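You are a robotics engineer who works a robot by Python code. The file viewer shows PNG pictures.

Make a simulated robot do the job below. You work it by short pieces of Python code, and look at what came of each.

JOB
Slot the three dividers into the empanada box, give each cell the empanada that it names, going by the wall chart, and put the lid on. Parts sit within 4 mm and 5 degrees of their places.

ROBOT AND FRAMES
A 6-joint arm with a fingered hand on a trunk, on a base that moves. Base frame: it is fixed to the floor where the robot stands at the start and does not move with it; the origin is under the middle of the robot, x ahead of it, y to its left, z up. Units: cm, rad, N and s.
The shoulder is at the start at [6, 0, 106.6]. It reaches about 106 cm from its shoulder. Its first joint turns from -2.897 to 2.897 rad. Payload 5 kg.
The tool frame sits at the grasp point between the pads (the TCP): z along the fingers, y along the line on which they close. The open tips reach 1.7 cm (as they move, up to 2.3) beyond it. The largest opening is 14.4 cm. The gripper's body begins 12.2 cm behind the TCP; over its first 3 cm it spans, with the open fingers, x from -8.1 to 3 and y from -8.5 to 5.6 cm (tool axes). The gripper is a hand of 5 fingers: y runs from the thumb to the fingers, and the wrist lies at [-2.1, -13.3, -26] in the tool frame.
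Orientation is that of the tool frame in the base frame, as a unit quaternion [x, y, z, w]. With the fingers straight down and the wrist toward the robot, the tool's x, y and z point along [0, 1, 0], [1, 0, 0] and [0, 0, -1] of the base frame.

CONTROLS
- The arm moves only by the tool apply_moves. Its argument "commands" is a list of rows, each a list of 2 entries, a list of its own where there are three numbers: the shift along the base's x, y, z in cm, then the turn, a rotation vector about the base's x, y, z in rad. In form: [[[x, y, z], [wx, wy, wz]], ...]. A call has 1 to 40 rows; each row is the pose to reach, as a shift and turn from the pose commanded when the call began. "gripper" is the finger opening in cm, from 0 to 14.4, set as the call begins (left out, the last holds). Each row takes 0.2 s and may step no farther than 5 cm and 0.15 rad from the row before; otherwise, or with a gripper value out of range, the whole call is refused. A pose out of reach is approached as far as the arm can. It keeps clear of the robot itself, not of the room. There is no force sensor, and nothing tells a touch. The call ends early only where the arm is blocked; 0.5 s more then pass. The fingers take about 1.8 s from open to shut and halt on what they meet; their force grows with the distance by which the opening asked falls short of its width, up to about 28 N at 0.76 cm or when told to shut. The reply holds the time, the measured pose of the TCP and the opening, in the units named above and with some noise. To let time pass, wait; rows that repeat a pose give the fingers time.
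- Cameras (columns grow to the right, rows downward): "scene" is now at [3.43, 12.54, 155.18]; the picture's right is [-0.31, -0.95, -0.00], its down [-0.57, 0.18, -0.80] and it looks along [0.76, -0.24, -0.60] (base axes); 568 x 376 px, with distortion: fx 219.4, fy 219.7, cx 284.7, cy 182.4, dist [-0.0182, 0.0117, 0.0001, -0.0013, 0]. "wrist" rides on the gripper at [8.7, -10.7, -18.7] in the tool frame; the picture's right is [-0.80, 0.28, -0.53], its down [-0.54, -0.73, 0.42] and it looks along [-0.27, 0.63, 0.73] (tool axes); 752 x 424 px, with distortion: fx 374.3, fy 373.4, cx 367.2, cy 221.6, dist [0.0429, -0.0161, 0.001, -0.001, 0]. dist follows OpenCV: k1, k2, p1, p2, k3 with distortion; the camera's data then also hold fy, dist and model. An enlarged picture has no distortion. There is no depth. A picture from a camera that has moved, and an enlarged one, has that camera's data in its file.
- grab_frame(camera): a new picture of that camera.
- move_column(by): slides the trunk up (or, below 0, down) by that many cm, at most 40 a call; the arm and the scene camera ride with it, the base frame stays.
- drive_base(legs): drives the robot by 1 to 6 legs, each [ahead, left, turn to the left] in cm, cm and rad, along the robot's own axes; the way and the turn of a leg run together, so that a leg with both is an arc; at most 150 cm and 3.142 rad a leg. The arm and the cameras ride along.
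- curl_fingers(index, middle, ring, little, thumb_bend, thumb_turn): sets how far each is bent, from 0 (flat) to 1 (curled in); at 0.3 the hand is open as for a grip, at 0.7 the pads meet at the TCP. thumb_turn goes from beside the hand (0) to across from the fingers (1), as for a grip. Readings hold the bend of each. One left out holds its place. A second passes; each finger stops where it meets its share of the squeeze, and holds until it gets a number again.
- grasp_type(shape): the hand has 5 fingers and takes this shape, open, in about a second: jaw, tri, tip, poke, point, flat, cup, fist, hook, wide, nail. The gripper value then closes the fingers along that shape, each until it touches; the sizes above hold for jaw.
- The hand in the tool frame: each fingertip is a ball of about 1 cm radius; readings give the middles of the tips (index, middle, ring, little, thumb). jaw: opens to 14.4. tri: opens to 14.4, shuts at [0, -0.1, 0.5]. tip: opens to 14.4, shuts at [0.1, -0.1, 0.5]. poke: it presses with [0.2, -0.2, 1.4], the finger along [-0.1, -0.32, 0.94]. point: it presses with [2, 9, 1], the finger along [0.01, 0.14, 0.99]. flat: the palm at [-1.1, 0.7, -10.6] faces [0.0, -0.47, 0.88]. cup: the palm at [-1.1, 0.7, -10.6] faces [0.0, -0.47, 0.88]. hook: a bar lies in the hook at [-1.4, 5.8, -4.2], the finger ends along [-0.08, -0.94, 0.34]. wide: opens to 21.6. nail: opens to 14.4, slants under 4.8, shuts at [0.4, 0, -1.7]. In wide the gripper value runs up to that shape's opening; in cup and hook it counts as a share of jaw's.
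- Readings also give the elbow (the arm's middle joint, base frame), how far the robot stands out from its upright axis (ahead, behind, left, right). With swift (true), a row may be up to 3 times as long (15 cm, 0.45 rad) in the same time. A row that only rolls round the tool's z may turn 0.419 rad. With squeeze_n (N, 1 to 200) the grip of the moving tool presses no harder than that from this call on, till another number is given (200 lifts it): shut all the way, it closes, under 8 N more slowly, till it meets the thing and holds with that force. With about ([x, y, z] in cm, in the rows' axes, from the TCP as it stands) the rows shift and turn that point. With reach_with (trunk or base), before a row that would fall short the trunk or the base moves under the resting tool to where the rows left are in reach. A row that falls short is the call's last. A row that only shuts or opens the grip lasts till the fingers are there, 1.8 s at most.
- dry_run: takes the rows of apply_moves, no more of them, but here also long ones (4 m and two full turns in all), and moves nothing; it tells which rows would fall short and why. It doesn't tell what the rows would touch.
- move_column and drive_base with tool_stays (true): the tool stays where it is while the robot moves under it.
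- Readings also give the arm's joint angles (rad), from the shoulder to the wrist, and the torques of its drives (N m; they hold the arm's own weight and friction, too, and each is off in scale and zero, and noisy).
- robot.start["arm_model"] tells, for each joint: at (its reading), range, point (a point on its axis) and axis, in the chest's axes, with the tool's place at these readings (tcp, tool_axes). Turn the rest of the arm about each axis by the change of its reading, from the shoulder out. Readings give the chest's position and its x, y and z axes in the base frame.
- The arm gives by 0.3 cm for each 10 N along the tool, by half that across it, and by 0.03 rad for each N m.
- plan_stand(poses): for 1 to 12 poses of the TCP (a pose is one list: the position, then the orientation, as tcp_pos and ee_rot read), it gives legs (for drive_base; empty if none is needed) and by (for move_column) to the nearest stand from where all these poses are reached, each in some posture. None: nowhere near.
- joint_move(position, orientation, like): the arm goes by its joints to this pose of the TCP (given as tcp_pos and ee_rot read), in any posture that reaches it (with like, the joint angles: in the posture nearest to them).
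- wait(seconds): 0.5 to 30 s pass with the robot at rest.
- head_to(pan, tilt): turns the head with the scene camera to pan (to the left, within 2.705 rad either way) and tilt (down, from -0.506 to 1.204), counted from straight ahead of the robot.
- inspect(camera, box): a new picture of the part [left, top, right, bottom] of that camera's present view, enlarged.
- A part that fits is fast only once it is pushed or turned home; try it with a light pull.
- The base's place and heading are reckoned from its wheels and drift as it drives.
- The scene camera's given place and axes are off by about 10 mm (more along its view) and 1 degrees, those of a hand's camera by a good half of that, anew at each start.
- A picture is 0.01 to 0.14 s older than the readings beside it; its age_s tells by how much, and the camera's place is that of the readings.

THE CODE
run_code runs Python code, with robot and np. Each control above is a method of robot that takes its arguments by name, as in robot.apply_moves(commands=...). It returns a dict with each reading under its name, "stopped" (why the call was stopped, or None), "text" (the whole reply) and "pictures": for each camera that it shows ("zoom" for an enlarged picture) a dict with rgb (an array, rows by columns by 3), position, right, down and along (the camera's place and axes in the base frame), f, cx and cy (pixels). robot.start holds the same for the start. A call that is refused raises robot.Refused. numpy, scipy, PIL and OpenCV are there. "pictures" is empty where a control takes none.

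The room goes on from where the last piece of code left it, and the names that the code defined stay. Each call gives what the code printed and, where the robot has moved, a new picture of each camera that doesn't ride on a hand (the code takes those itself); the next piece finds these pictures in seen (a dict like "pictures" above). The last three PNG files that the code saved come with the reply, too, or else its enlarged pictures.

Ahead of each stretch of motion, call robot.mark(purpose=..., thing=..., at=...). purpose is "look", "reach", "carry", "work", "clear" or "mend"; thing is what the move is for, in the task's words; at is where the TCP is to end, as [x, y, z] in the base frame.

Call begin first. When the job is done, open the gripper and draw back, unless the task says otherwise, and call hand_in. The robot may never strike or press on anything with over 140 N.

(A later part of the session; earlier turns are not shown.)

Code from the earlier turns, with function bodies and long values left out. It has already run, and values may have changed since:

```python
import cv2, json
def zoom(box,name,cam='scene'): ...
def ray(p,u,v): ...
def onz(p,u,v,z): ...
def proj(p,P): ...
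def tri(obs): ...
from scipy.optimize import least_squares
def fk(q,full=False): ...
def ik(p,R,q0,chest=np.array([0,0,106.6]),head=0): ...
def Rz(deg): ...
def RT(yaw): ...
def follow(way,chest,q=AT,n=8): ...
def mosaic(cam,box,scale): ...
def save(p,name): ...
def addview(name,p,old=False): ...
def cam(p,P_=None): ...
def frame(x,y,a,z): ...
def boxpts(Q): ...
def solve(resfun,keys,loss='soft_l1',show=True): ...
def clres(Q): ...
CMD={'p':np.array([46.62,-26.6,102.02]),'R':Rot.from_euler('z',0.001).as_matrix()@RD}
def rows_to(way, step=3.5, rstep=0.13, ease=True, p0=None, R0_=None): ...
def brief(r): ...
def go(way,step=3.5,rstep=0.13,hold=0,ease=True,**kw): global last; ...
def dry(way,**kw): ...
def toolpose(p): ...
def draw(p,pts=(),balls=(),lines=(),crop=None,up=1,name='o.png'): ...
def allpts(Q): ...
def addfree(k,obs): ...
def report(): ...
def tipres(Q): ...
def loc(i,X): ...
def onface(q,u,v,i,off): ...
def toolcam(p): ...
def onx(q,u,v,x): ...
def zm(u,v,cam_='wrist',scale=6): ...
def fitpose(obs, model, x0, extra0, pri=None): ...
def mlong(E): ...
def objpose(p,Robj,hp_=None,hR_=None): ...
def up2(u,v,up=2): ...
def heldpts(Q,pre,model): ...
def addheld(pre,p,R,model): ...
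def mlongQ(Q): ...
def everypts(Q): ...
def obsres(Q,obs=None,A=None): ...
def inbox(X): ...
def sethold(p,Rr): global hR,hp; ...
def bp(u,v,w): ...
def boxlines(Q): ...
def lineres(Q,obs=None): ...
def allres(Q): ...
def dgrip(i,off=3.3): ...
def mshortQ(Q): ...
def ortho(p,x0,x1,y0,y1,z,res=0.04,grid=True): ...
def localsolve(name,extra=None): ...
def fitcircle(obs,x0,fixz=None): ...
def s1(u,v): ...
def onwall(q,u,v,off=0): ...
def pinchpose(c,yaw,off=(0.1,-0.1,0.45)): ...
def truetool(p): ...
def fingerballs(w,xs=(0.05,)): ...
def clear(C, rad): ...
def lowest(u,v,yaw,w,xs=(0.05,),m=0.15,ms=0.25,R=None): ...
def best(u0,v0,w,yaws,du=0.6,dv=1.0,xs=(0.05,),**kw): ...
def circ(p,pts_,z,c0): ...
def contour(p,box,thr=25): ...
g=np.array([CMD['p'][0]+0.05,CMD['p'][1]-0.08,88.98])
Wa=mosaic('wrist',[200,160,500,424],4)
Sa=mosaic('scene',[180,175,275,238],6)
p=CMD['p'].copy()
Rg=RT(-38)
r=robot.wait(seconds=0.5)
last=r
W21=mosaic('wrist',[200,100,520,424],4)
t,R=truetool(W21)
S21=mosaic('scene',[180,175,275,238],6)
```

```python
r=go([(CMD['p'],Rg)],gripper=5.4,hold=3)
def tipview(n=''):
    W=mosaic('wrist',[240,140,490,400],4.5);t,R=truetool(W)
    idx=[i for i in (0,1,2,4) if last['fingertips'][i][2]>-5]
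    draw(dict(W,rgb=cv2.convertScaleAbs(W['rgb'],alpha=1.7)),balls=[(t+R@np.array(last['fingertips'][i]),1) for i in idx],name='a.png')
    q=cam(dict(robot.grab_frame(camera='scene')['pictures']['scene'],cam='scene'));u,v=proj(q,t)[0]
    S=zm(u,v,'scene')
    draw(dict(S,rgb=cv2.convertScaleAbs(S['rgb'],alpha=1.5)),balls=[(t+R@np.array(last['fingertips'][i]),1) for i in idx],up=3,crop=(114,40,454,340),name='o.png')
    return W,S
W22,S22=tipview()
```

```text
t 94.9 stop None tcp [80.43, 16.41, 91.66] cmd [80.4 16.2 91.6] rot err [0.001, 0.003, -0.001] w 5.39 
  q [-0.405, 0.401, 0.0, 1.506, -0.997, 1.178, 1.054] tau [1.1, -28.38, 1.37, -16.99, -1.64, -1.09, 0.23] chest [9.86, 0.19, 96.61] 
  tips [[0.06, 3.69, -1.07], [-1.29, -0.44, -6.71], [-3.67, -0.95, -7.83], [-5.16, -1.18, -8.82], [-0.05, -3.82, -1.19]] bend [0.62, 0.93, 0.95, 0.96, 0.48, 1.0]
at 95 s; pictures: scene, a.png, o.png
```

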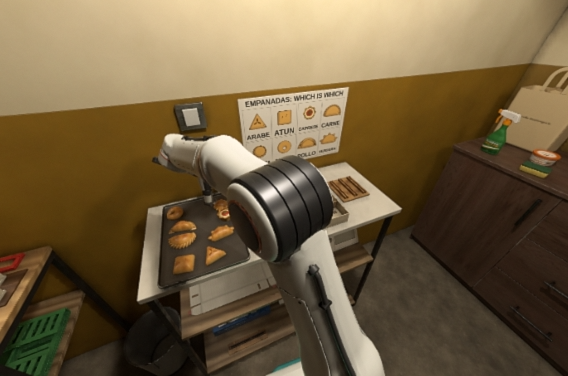

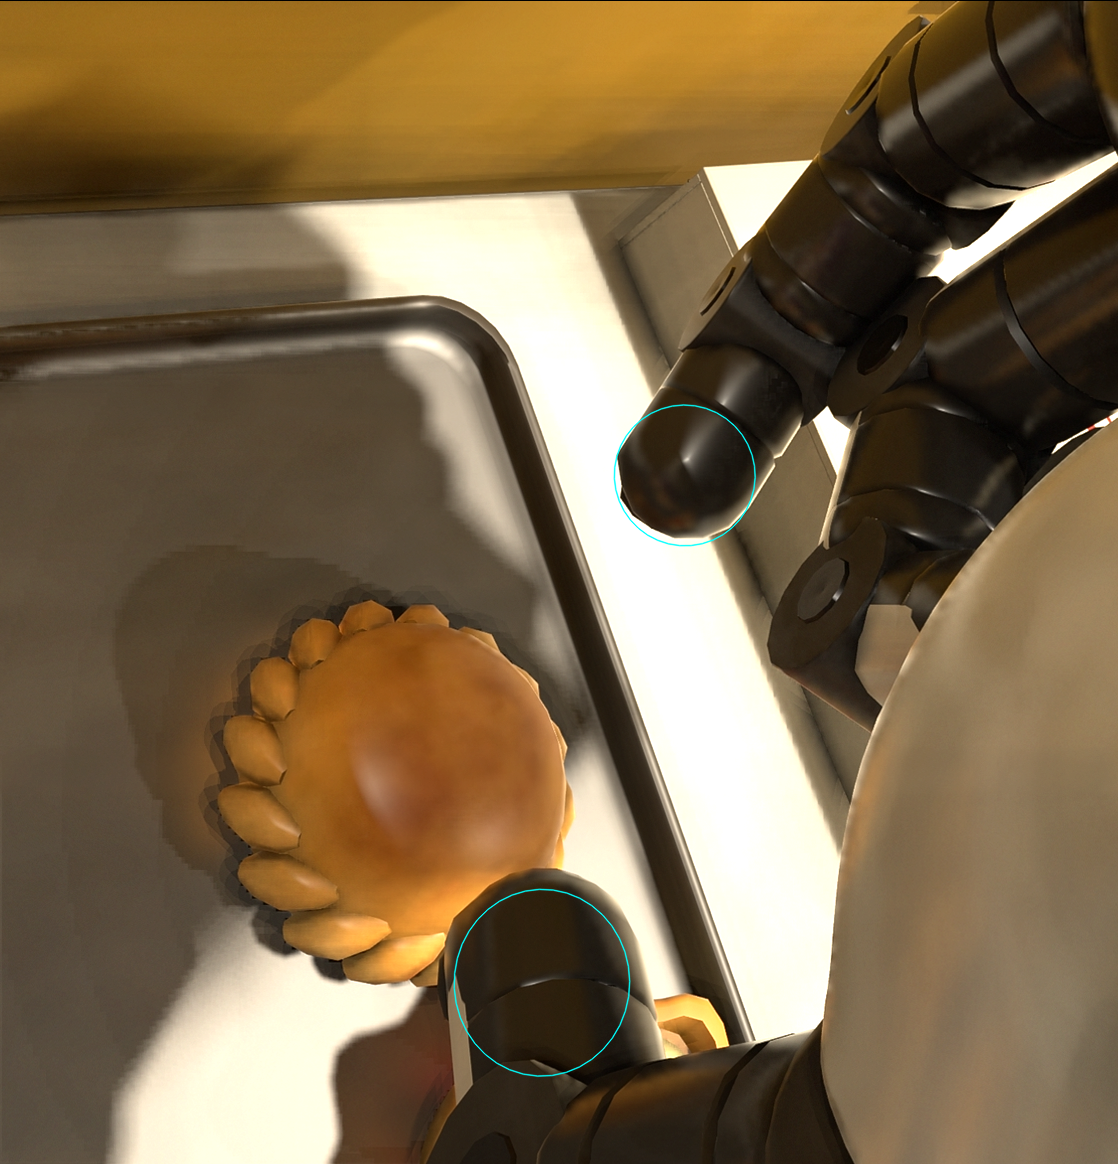

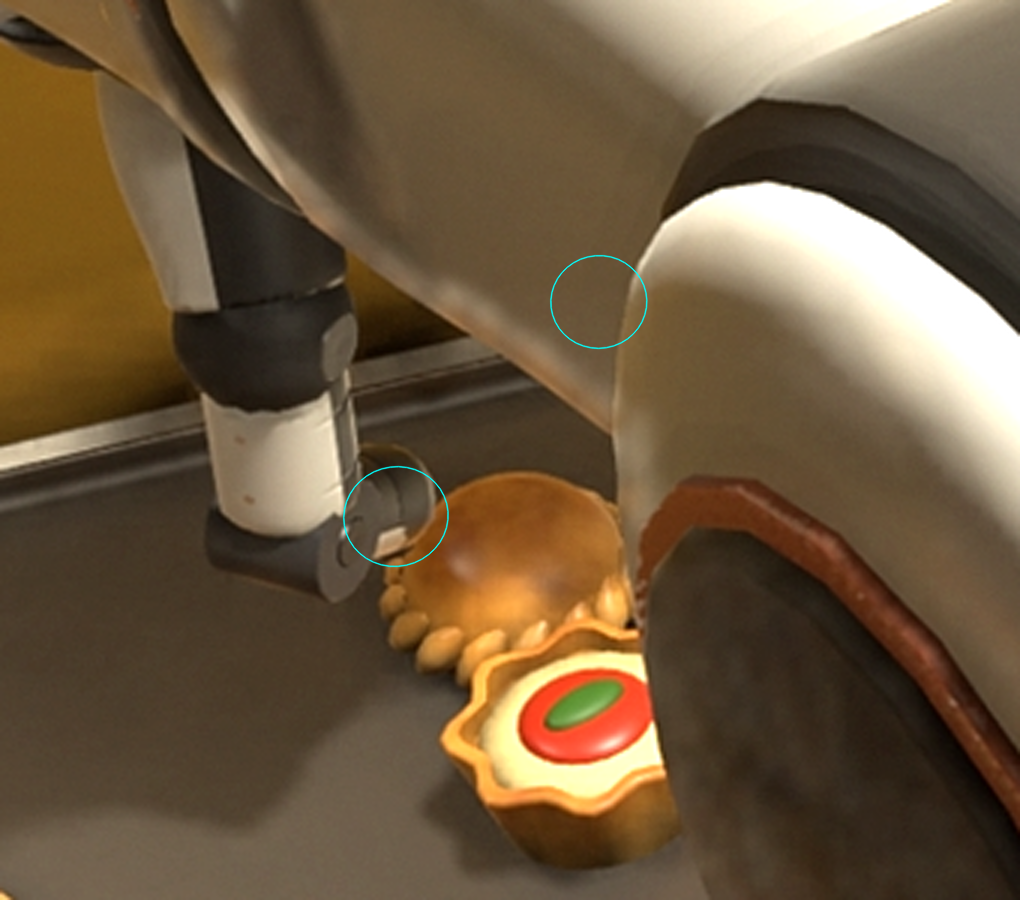

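```python
for k,a in dict(idj=(720,290,1.15),ipj=(868,85,1.15),inail=(622,497,0.45),inail2=(645,525,0.1)).items(): print(k,onx(toolcam(W22),*a))
Zt=zm(350,380);Zi=zm(388,240)
save(np.vstack([cv2.resize(cv2.convertScaleAbs(z['rgb'],alpha=3),None,fx=1.7,fy=1.7,interpolation=cv2.INTER_CUBIC) for z in (Zi,Zt)]),'a.png')
c=circ(W22,[(217,800),(237,865),(283,930),(343,965),(224,730),(250,675),(292,635),(345,607),(372,600),(425,604),(574,800)],87.35,[81,17,3])
t,R=truetool(W22);print(t,t-CMD['p'],'in tool',R.T@(np.array([c[0],c[1],87.35])-t))
```

```text
idj [ 1.15  5.57 -2.63]
ipj [ 1.15  7.99 -5.15]
inail [ 0.45  3.46 -0.14]
inail2 [ 0.1   3.04 -0.43]
circ [80.62 16.37  2.96] 0.13
[80.41 16.16 91.67] [ 0.01 -0.04  0.07] in tool [0.3  0.04 4.32]
at 95 s; pictures: a.png
```

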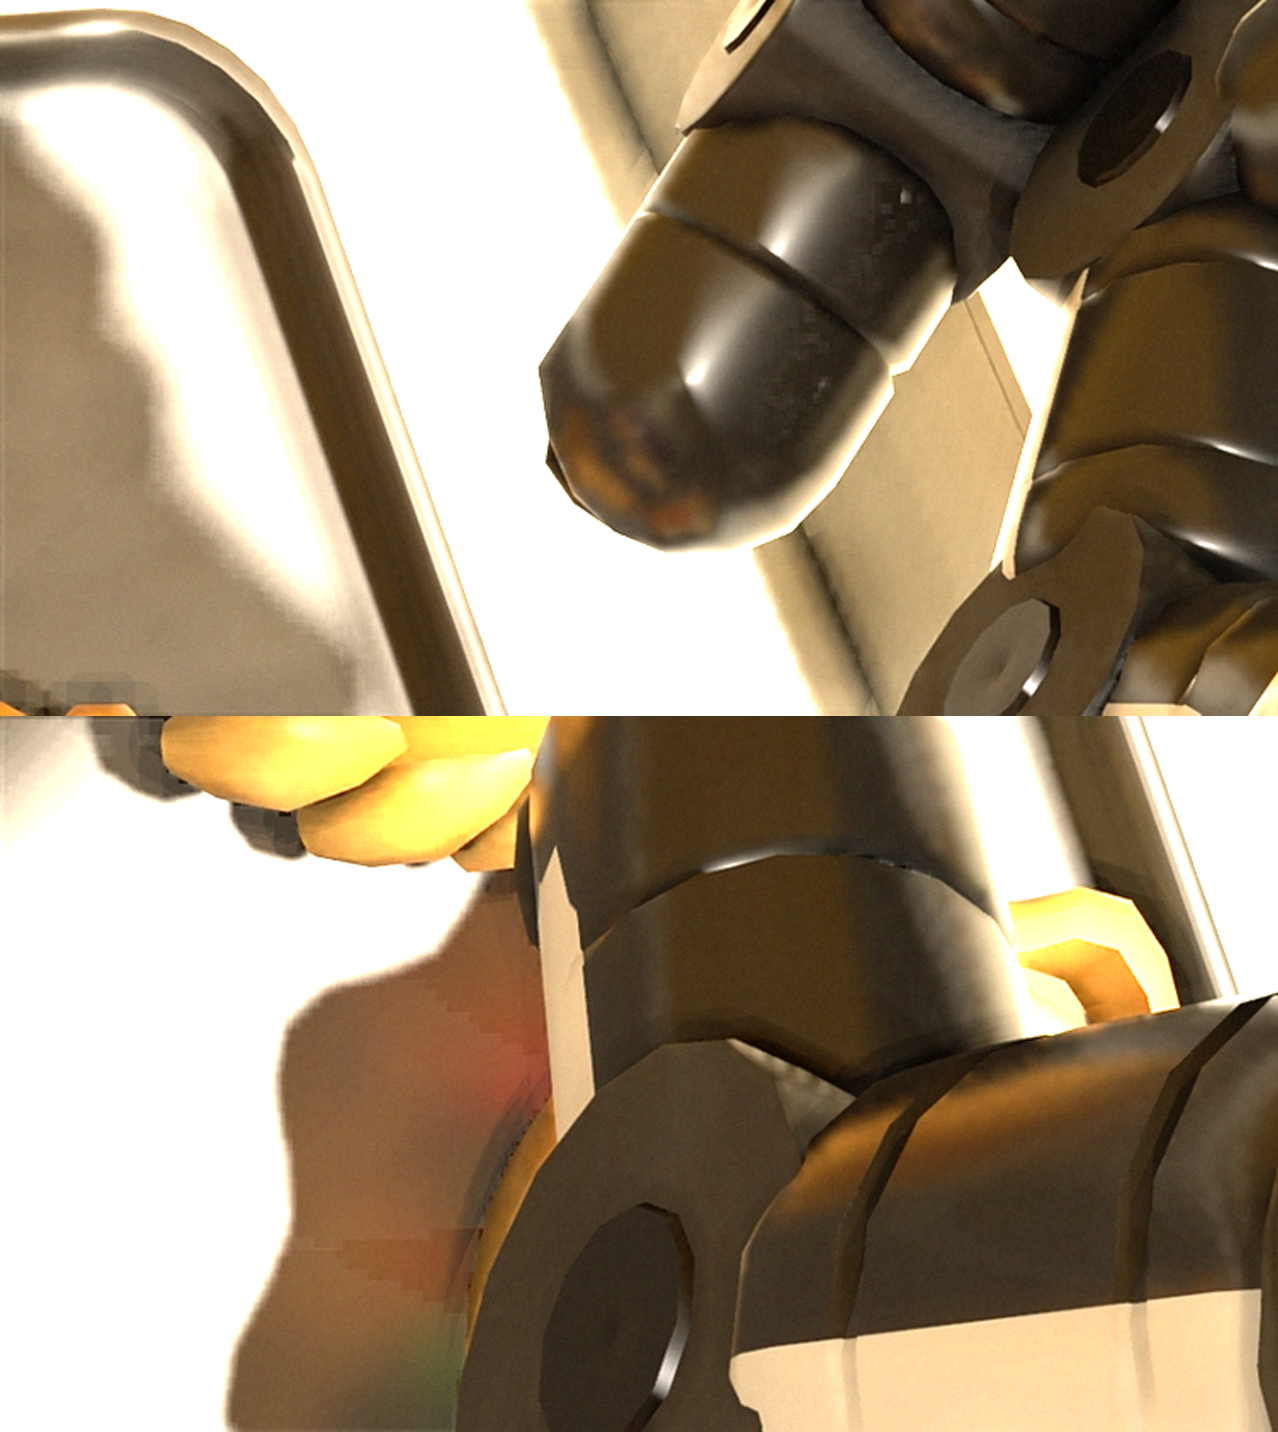

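```python
g=CMD['p']+Rg@np.array([0.27,0.1,0]);g[2]=86.75
r=go([(g+[0,0,2.5],Rg,1.2),(g,Rg,0.6)],gripper=5.05)
W23,S23=tipview()
```

```text
t 96.9 stop None tcp [80.67, 16.49, 86.64] cmd [80.65 16.35 86.75] rot err [-0.001, 0.002, -0.001] w 5.02 
  q [-0.405, 0.452, 0.0, 1.557, -1.012, 1.084, 1.164] tau [0.36, -29.4, 0.87, -17.14, -1.62, -0.8, 0.25] chest [9.87, 0.19, 96.61] 
  tips [[0.15, 3.61, -1.43], [-1.29, -0.44, -6.71], [-3.64, -0.94, -7.89], [-5.16, -1.18, -8.82], [0.08, -3.65, -1.65]] bend [0.64, 0.93, 0.95, 0.96, 0.47, 1.0]
at 97 s; pictures: scene, a.png, o.png
```

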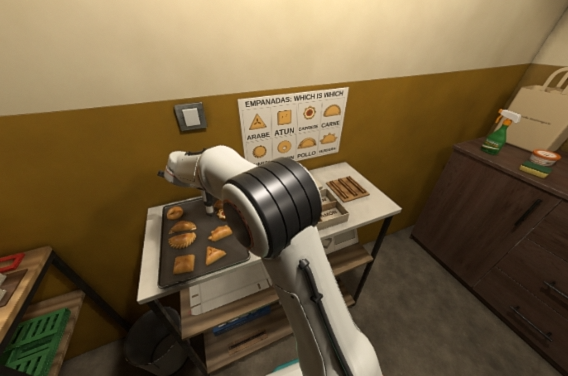

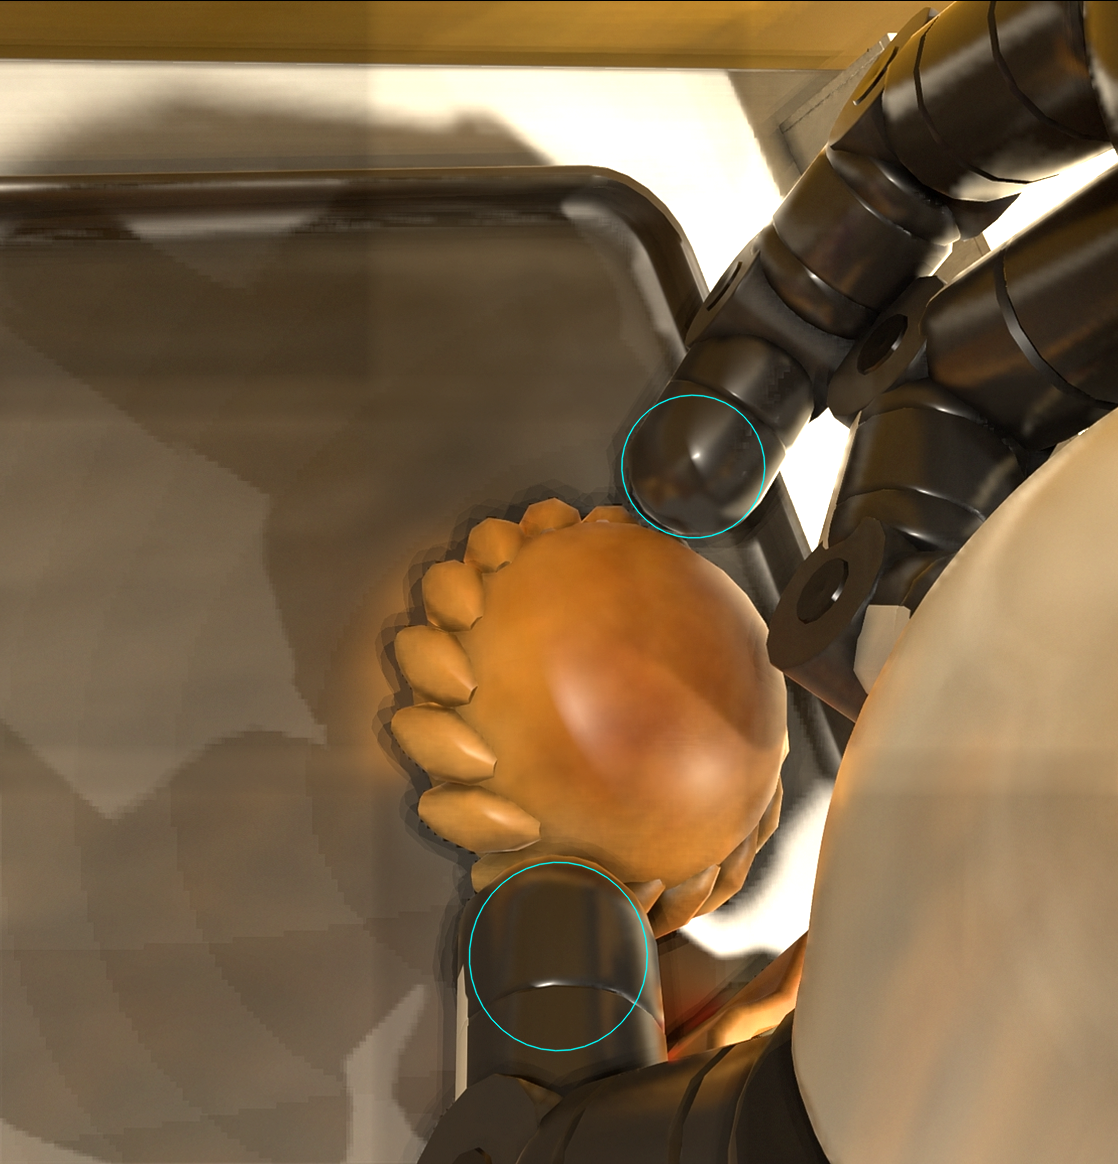

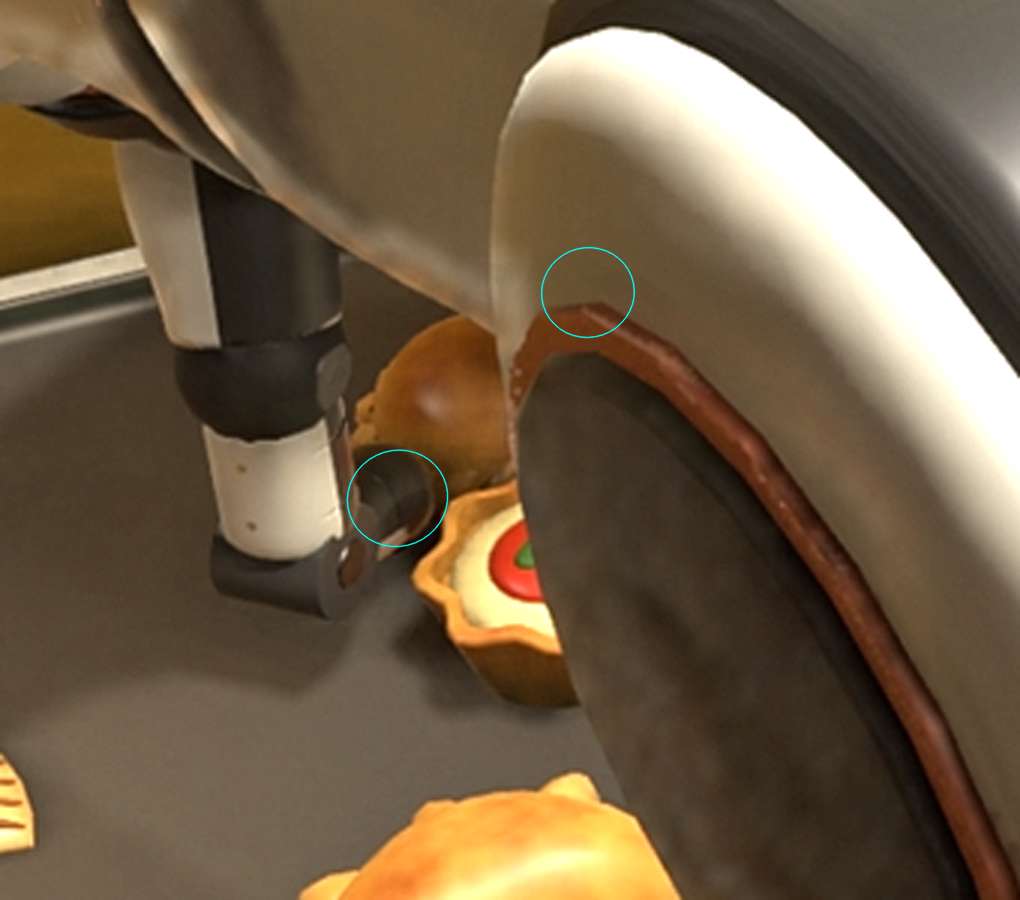

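```python
g[2]=86.25
r=go([(g,Rg,0.3)],ease=False)
W23,S23=tipview()
```

```text
t 98.4 stop None tcp [80.67, 16.49, 86.18] cmd [80.65 16.35 86.25] rot err [0.003, 0.004, -0.001] w 5.03 
  q [-0.403, 0.457, 0.0, 1.562, -1.012, 1.073, 1.173] tau [1.1, -28.36, 1.35, -16.2, -1.58, -0.93, 0.29] chest [9.85, 0.19, 96.61] 
  tips [[0.15, 3.61, -1.43], [-1.29, -0.44, -6.71], [-3.64, -0.94, -7.89], [-5.16, -1.18, -8.82], [0.1, -3.73, -1.45]] bend [0.64, 0.93, 0.95, 0.96, 0.46, 1.0]
at 98 s; pictures: scene, a.png, o.png
```

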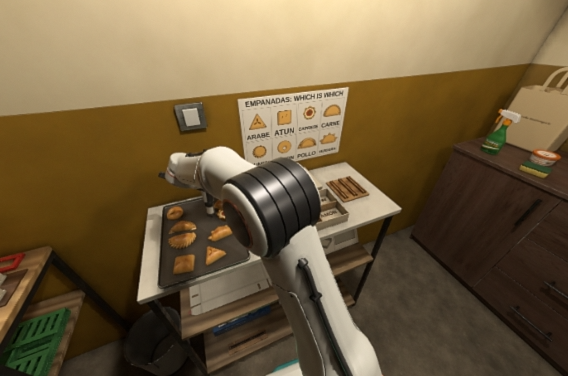

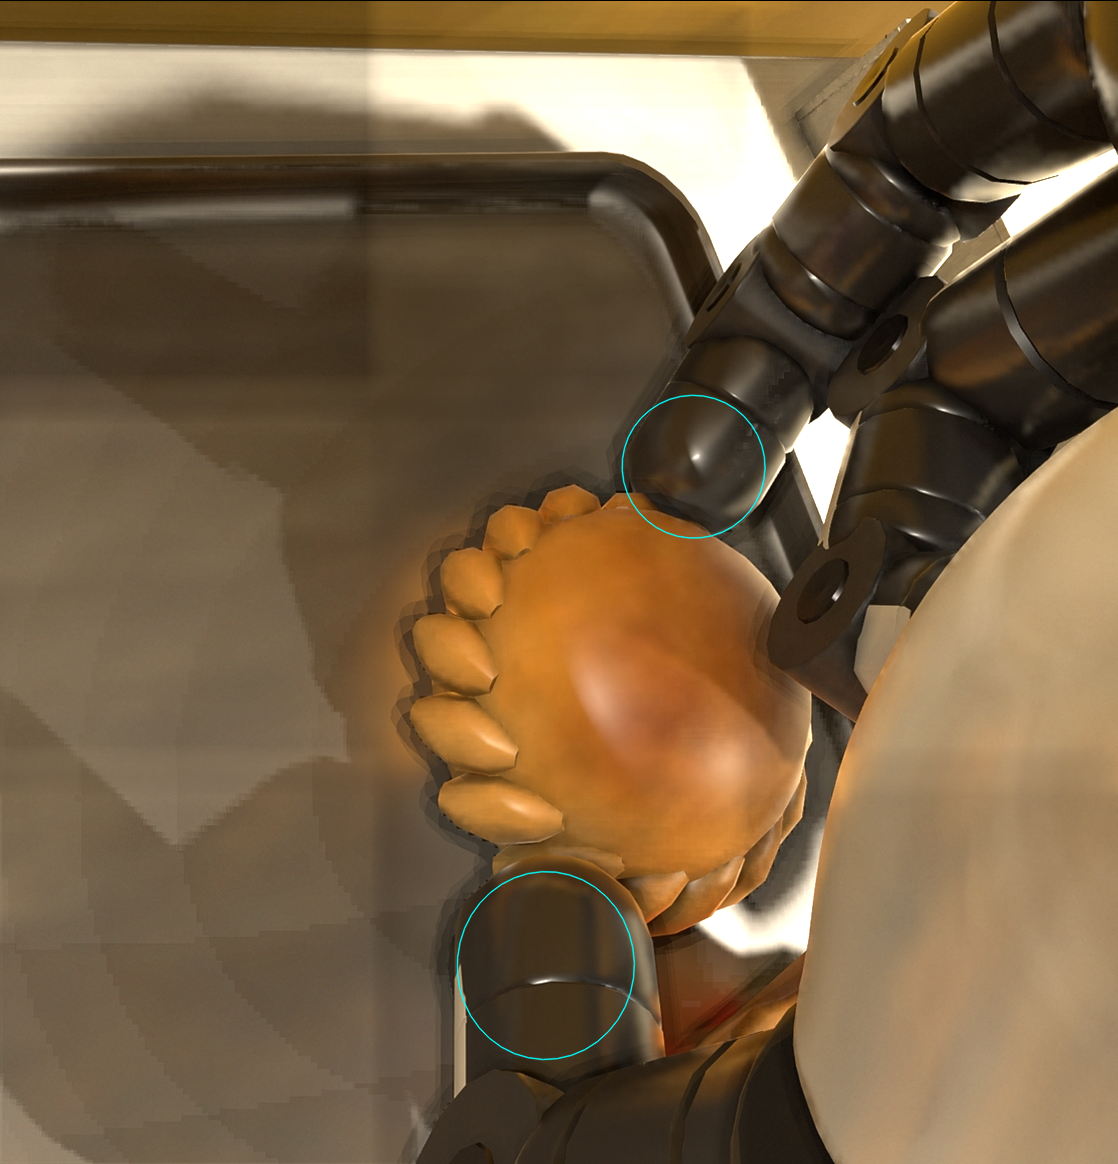

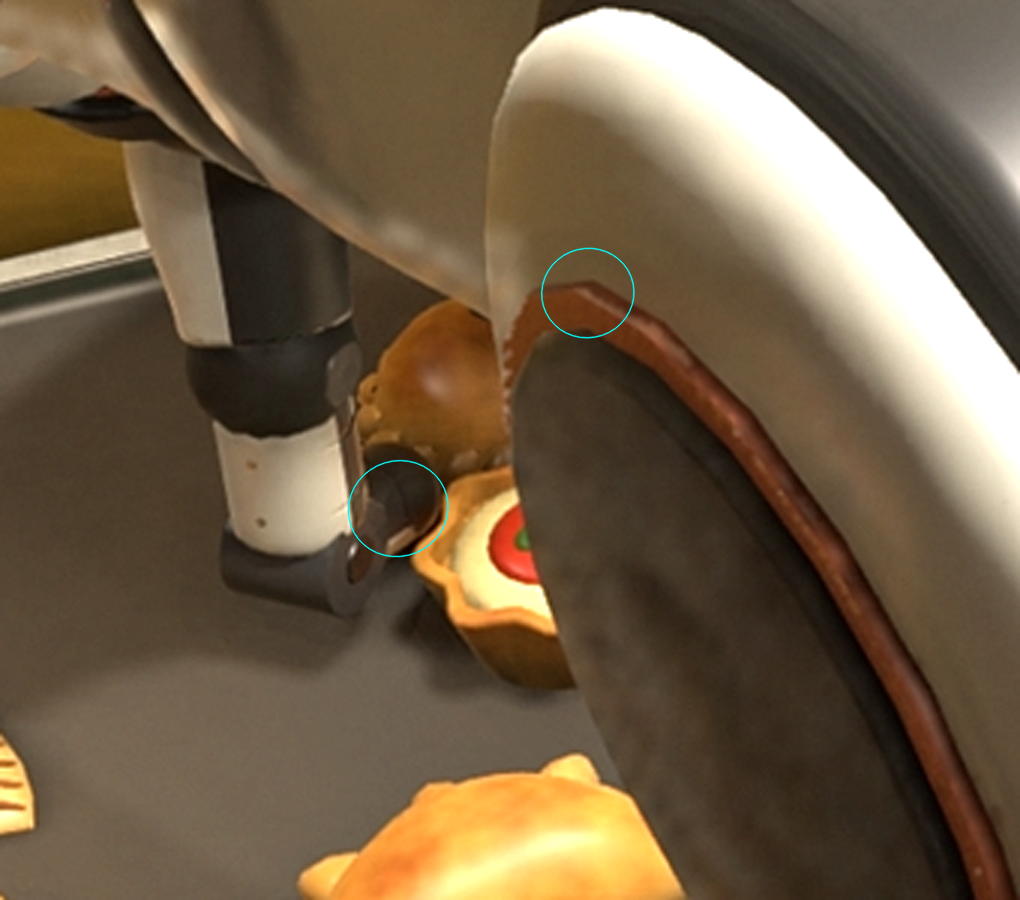

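```python
g[2]=85.9
r=go([(g,Rg,0.3)],ease=False)
W24,S24=tipview()
print(truetool(W23)[0],truetool(W24)[0])
```

```text
t 99.3 stop None tcp [80.64, 16.45, 86.09] cmd [80.65 16.35 85.9 ] rot err [-0.001, -0.003, -0.001] w 5.01 
  q [-0.405, 0.459, 0.0, 1.566, -1.018, 1.068, 1.183] tau [-0.35, -25.45, 0.92, -14.3, -1.19, -0.66, 0.21] chest [9.82, 0.18, 96.62] 
  tips [[0.14, 3.58, -1.37], [-1.29, -0.44, -6.71], [-3.64, -0.94, -7.89], [-5.16, -1.18, -8.82], [0.02, -3.74, -1.63]] bend [0.65, 0.93, 0.95, 0.96, 0.47, 1.0]
[80.81 16.39 86.22] [80.83 16.36 86.1 ]
at 99 s; pictures: scene, a.png, o.png
```

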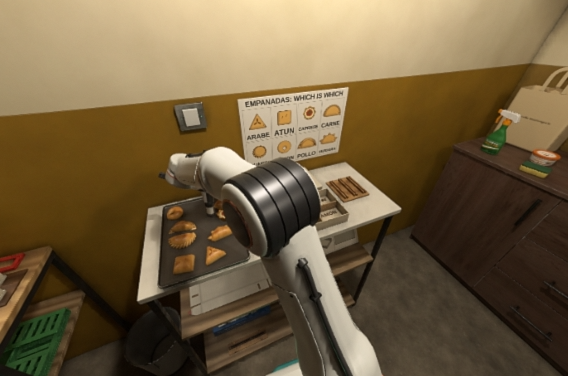

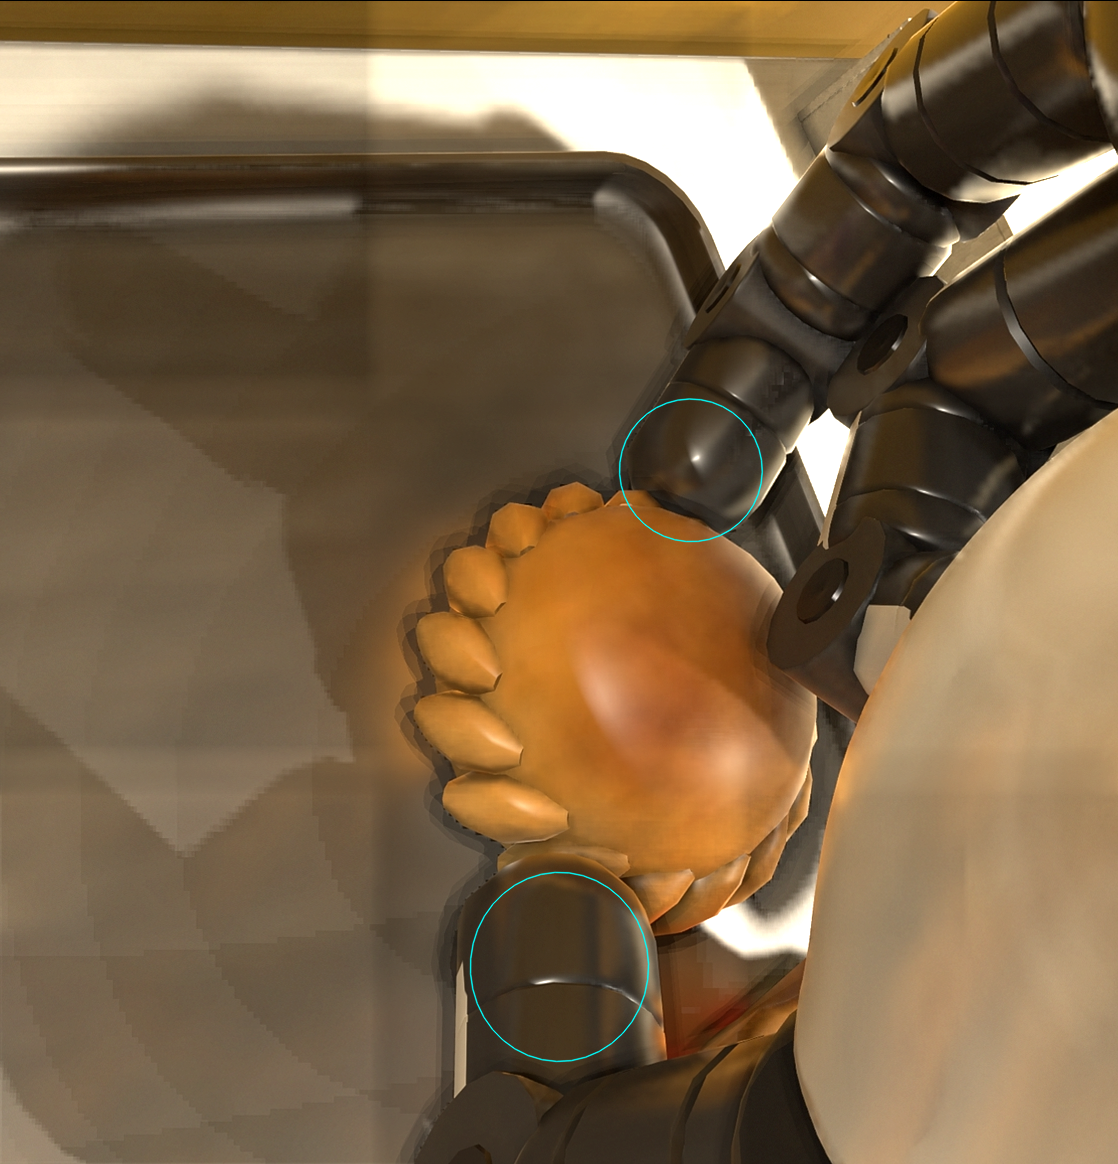

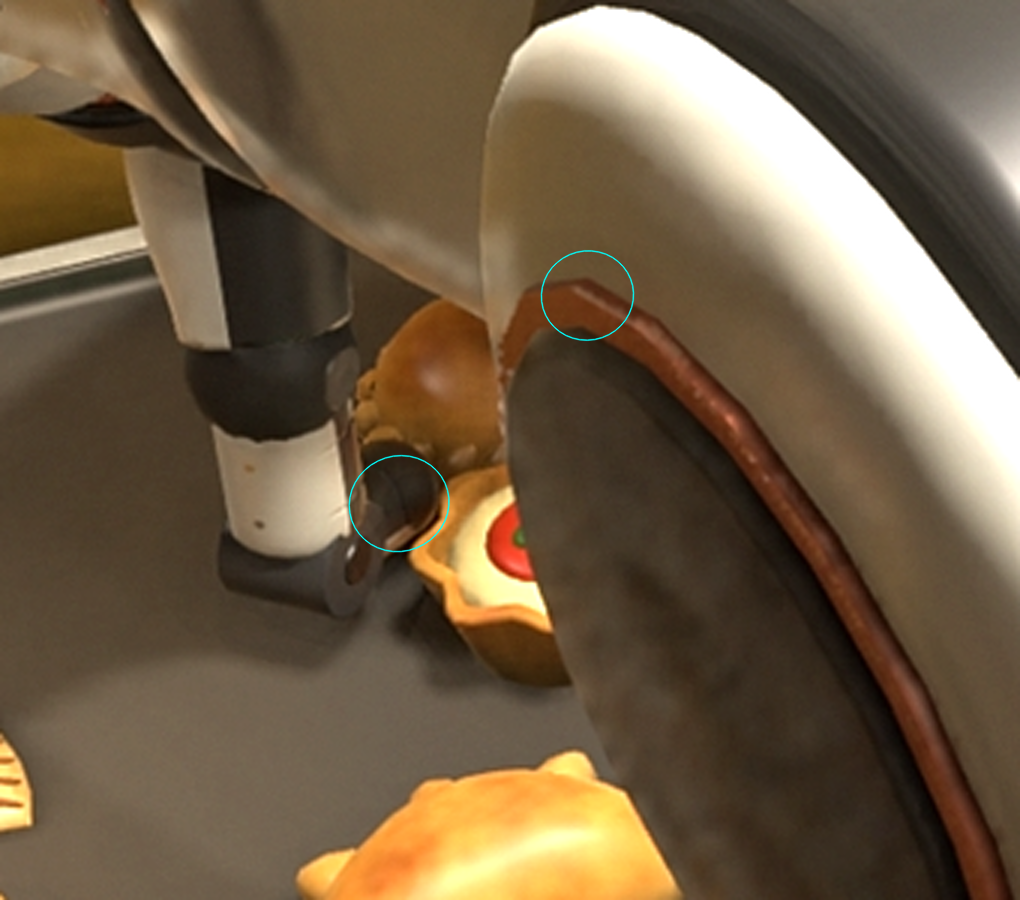

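```python
r=go([(g,Rg)],gripper=3.0,squeeze_n=8)
W25,S25=tipview()
```

```text
t 100.2 stop None tcp [80.63, 16.47, 86.04] cmd [80.65 16.35 85.9 ] rot err [0.004, -0.0, -0.001] w 4.96 
  q [-0.403, 0.459, 0.0, 1.564, -1.014, 1.068, 1.18] tau [1.07, -25.78, 1.32, -14.87, -0.98, -0.64, 0.21] chest [9.84, 0.18, 96.61] 
  tips [[0.21, 3.44, -1.54], [-1.25, -0.59, -7.55], [-3.43, -0.94, -8.62], [-5.17, -0.96, -9.49], [0.0, -3.61, -1.61]] bend [0.66, 0.97, 0.99, 1.0, 0.47, 1.0]
at 100 s; pictures: scene, a.png, o.png
```

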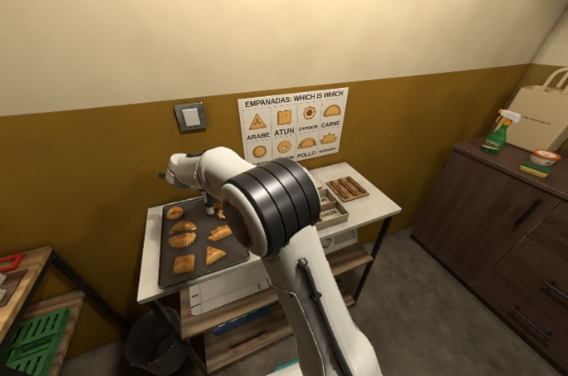

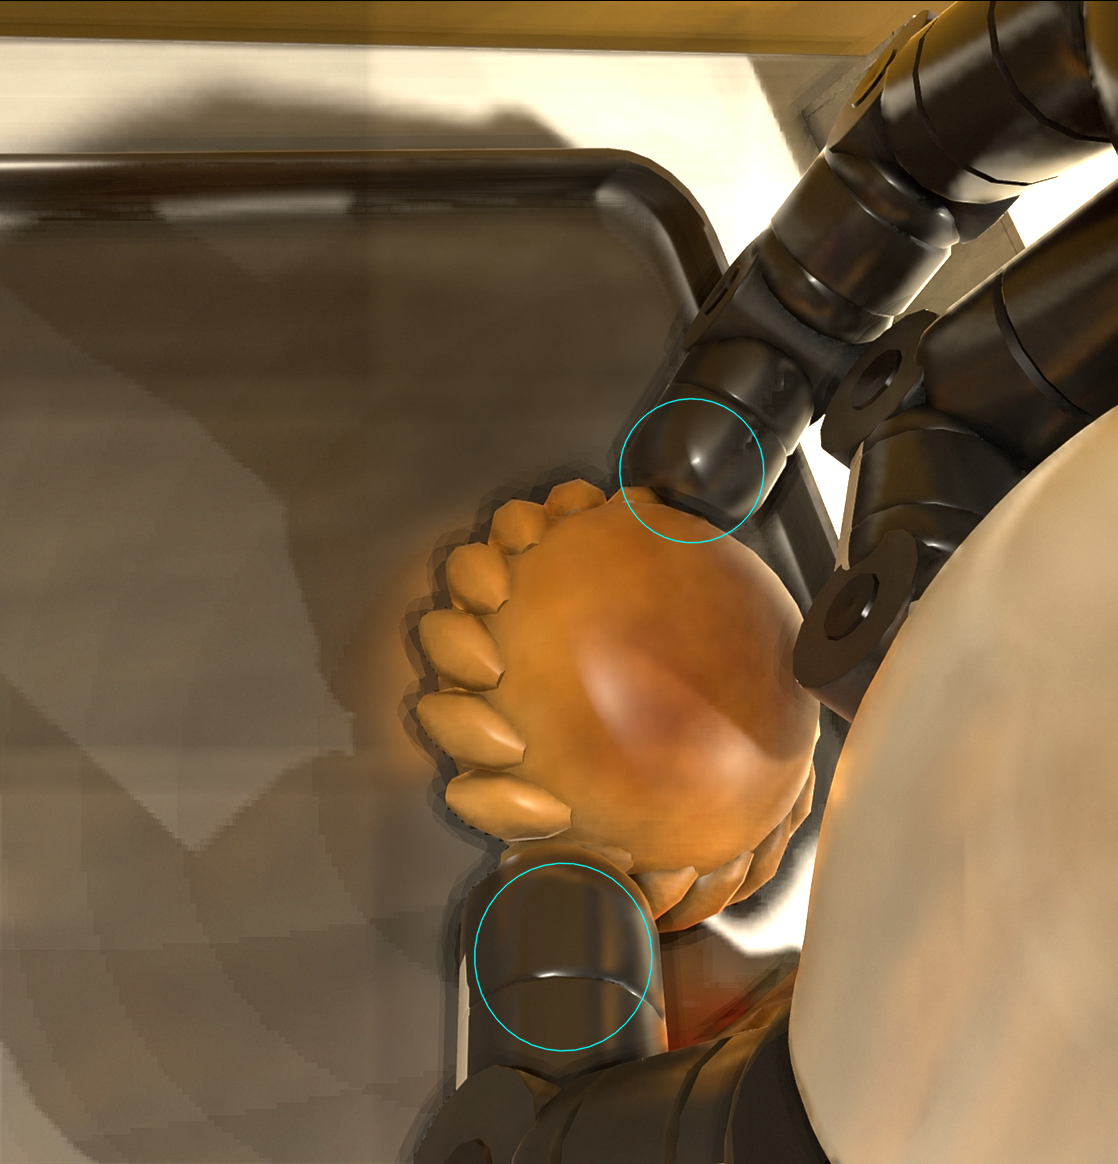

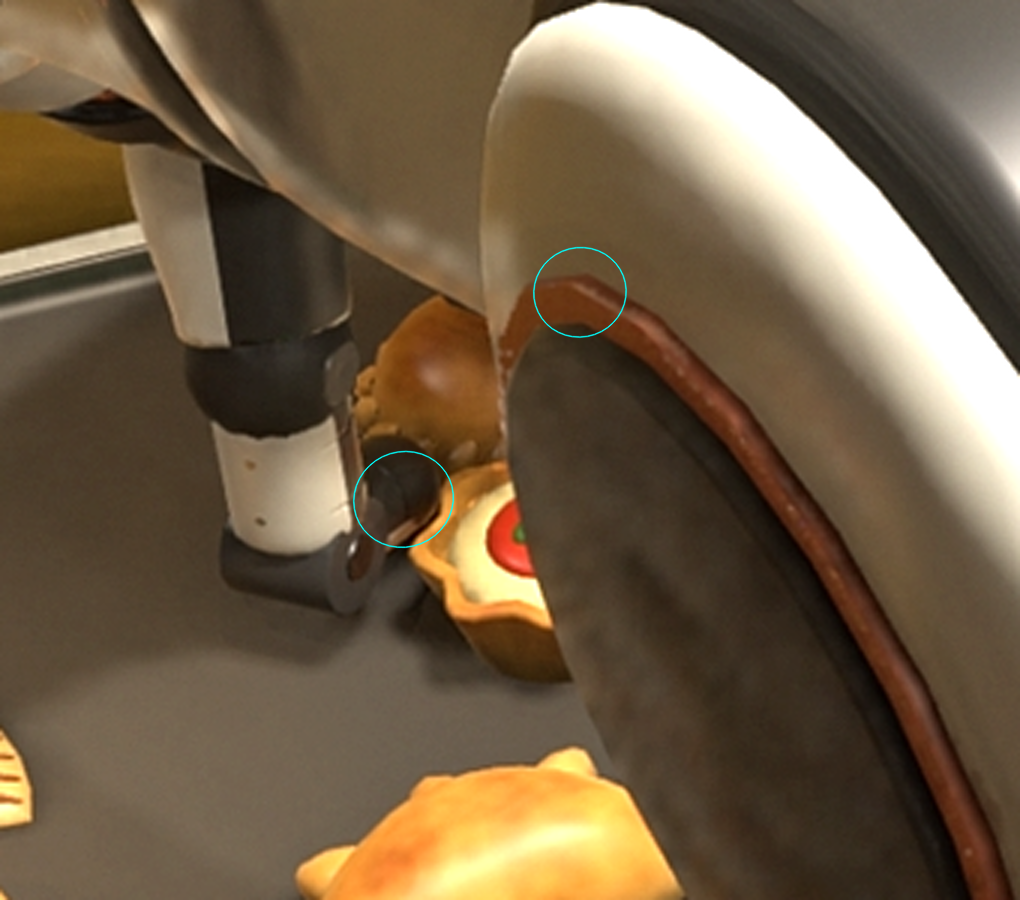

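```python
robot.mark(purpose='carry',thing='humita empanada',at=bp(3.9,10.3,3).tolist())
r=go([(g+[0,0,0.5],Rg,0.25),(g+[0,0,2.0],Rg,0.75)],ease=False)
W26,S26=tipview()
```

```text
t 101.5 stop None tcp [80.78, 16.44, 87.76] cmd [80.65 16.35 87.9 ] rot err [0.001, 0.003, -0.001] w 4.96 
  q [-0.405, 0.443, 0.0, 1.543, -1.007, 1.105, 1.138] tau [0.66, -29.25, 1.1, -17.66, -1.51, -0.87, 0.15] chest [9.87, 0.19, 96.61] 
  tips [[0.21, 3.44, -1.54], [-1.26, -0.34, -8.39], [-3.69, -0.68, -9.3], [-5.16, -0.8, -10.0], [0.23, -3.58, -1.5]] bend [0.66, 1.0, 1.0, 1.0, 0.46, 1.0]
at 102 s; pictures: scene, a.png, o.png
```

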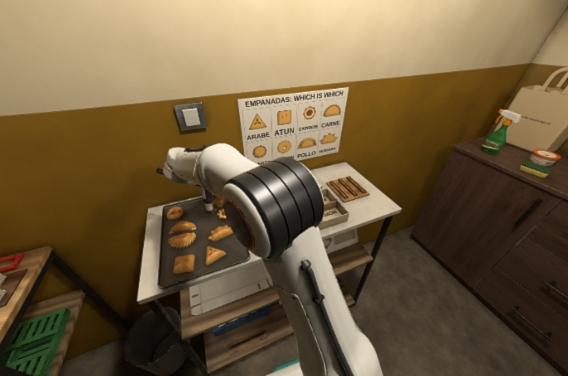

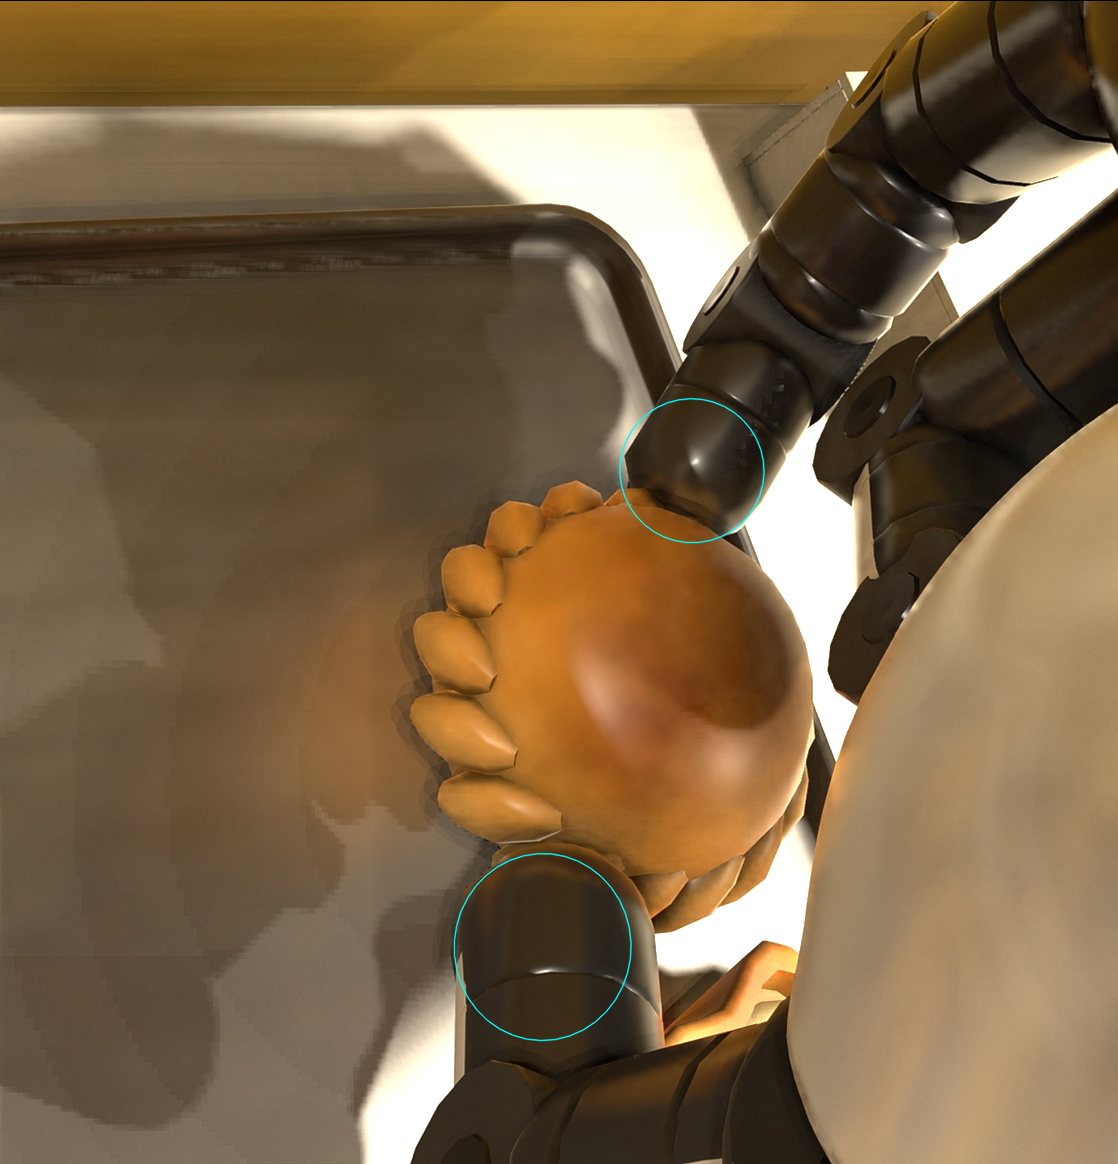

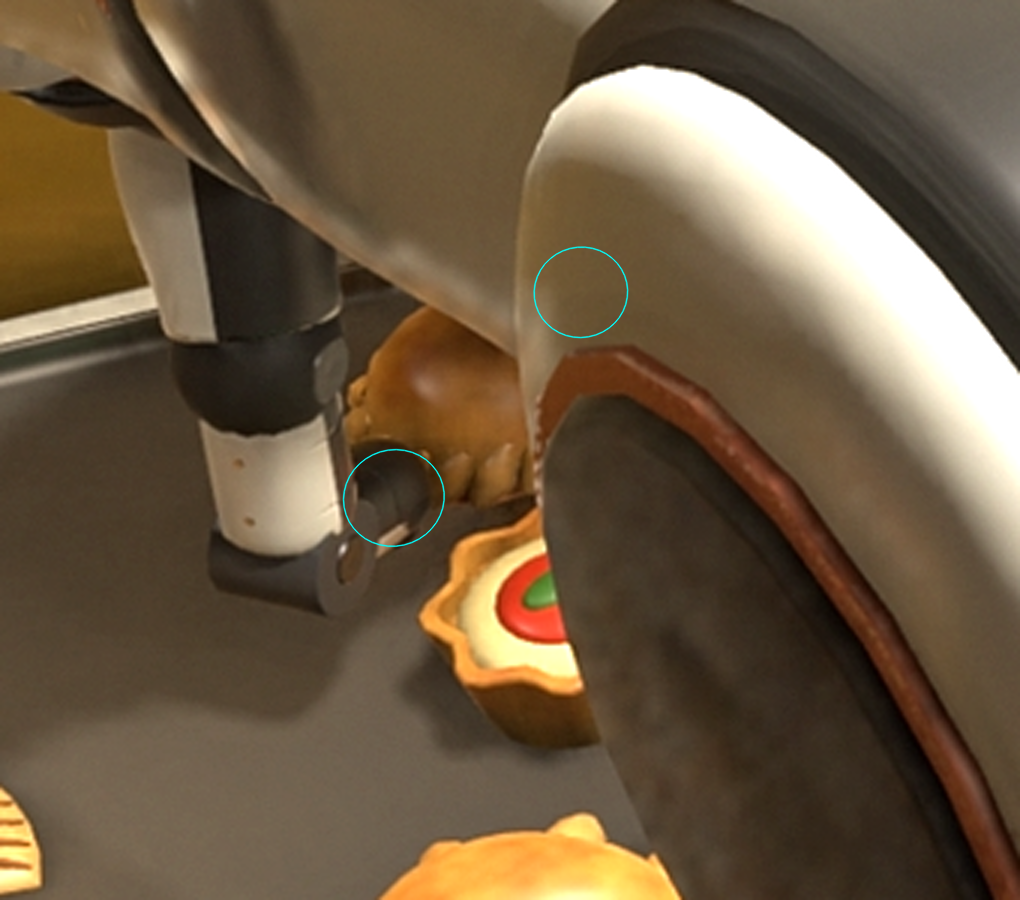

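```python
print('w5.4 tdj',onx(toolcam(Zt),363,361,1.1))
Zt2=zm(370,390);save(cv2.convertScaleAbs(Zt2['rgb'],alpha=2.5),'a.png')
print('idj',onx(toolcam(W26),722,290,1.3),'ipj',onx(toolcam(W26),875,78,1.3))
t,R=truetool(W26)
XY=np.array([ (lambda o,d:o+d*(-1.2-o[2])/d[2])(*ray(toolcam(W26),*uv))[:2] for uv in [(413,630),(410,712),(438,793),(443,560),(490,515),(545,492),(578,481),(625,489),(770,870),(720,910),(665,932),(804,790)]])
s=least_squares(lambda c:np.linalg.norm(XY-c[:2],axis=1)-c[2],[0,0,3]);print(s.x,s.fun)
```

```text
w5.4 tdj [ 1.1  -6.72 -3.54]
idj [ 1.3   5.21 -3.  ] ipj [ 1.3   7.65 -5.55]
[ 0.07 -0.11  2.95] [ 0.03  0.09  0.06 -0.04 -0.1  -0.09  0.04  0.06  0.01 -0.09 -0.07  0.1 ]
at 102 s; pictures: a.png
```

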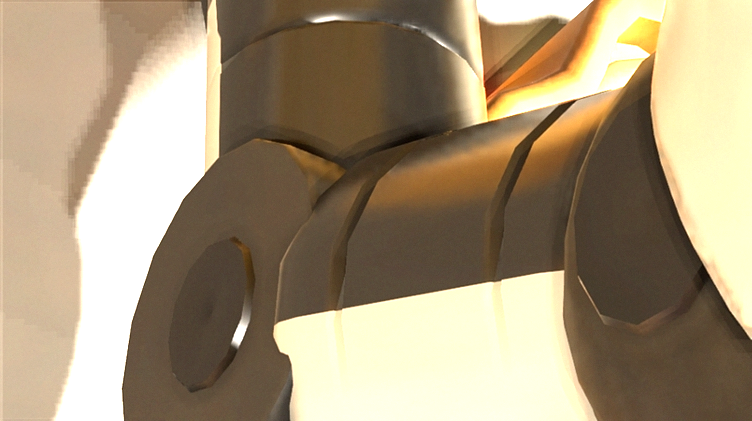

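```python
def s3(u,v): return (114+(u+.5)/3-.5,40+(v+.5)/3-.5)
def hubtri(Wp,uvw,Sp,uvs,Wref,tipuv=None):
    t,R=truetool(Wref)
    def f(x):
        a=proj(toolcam(Wp),x[:3]+[x[3],0,0])[0]-uvw
        b=proj(cam(Sp),t+R@(x[:3]-[x[3],0,0]))[0]-uvs
        return np.r_[a/3,b,(x[3]-1.25)/.1]
    s=least_squares(f,[0,-6,-3,1.25]);return s.x,s.fun
print(hubtri(Zt2,(208,314),S26,s3(347,563),W26))
print(hubtri(Zt,(363,361),S22,s3(347,550),W22))
```

```text
(array([-0.07, -6.71, -3.01,  1.15]), array([-0.21,  0.17,  0.51, -0.58, -0.96]))
(array([-0.24, -6.61, -3.11,  1.13]), array([-0.26,  0.2 ,  0.6 , -0.69, -1.21]))
at 102 s; pictures: none, as the robot has not moved
```

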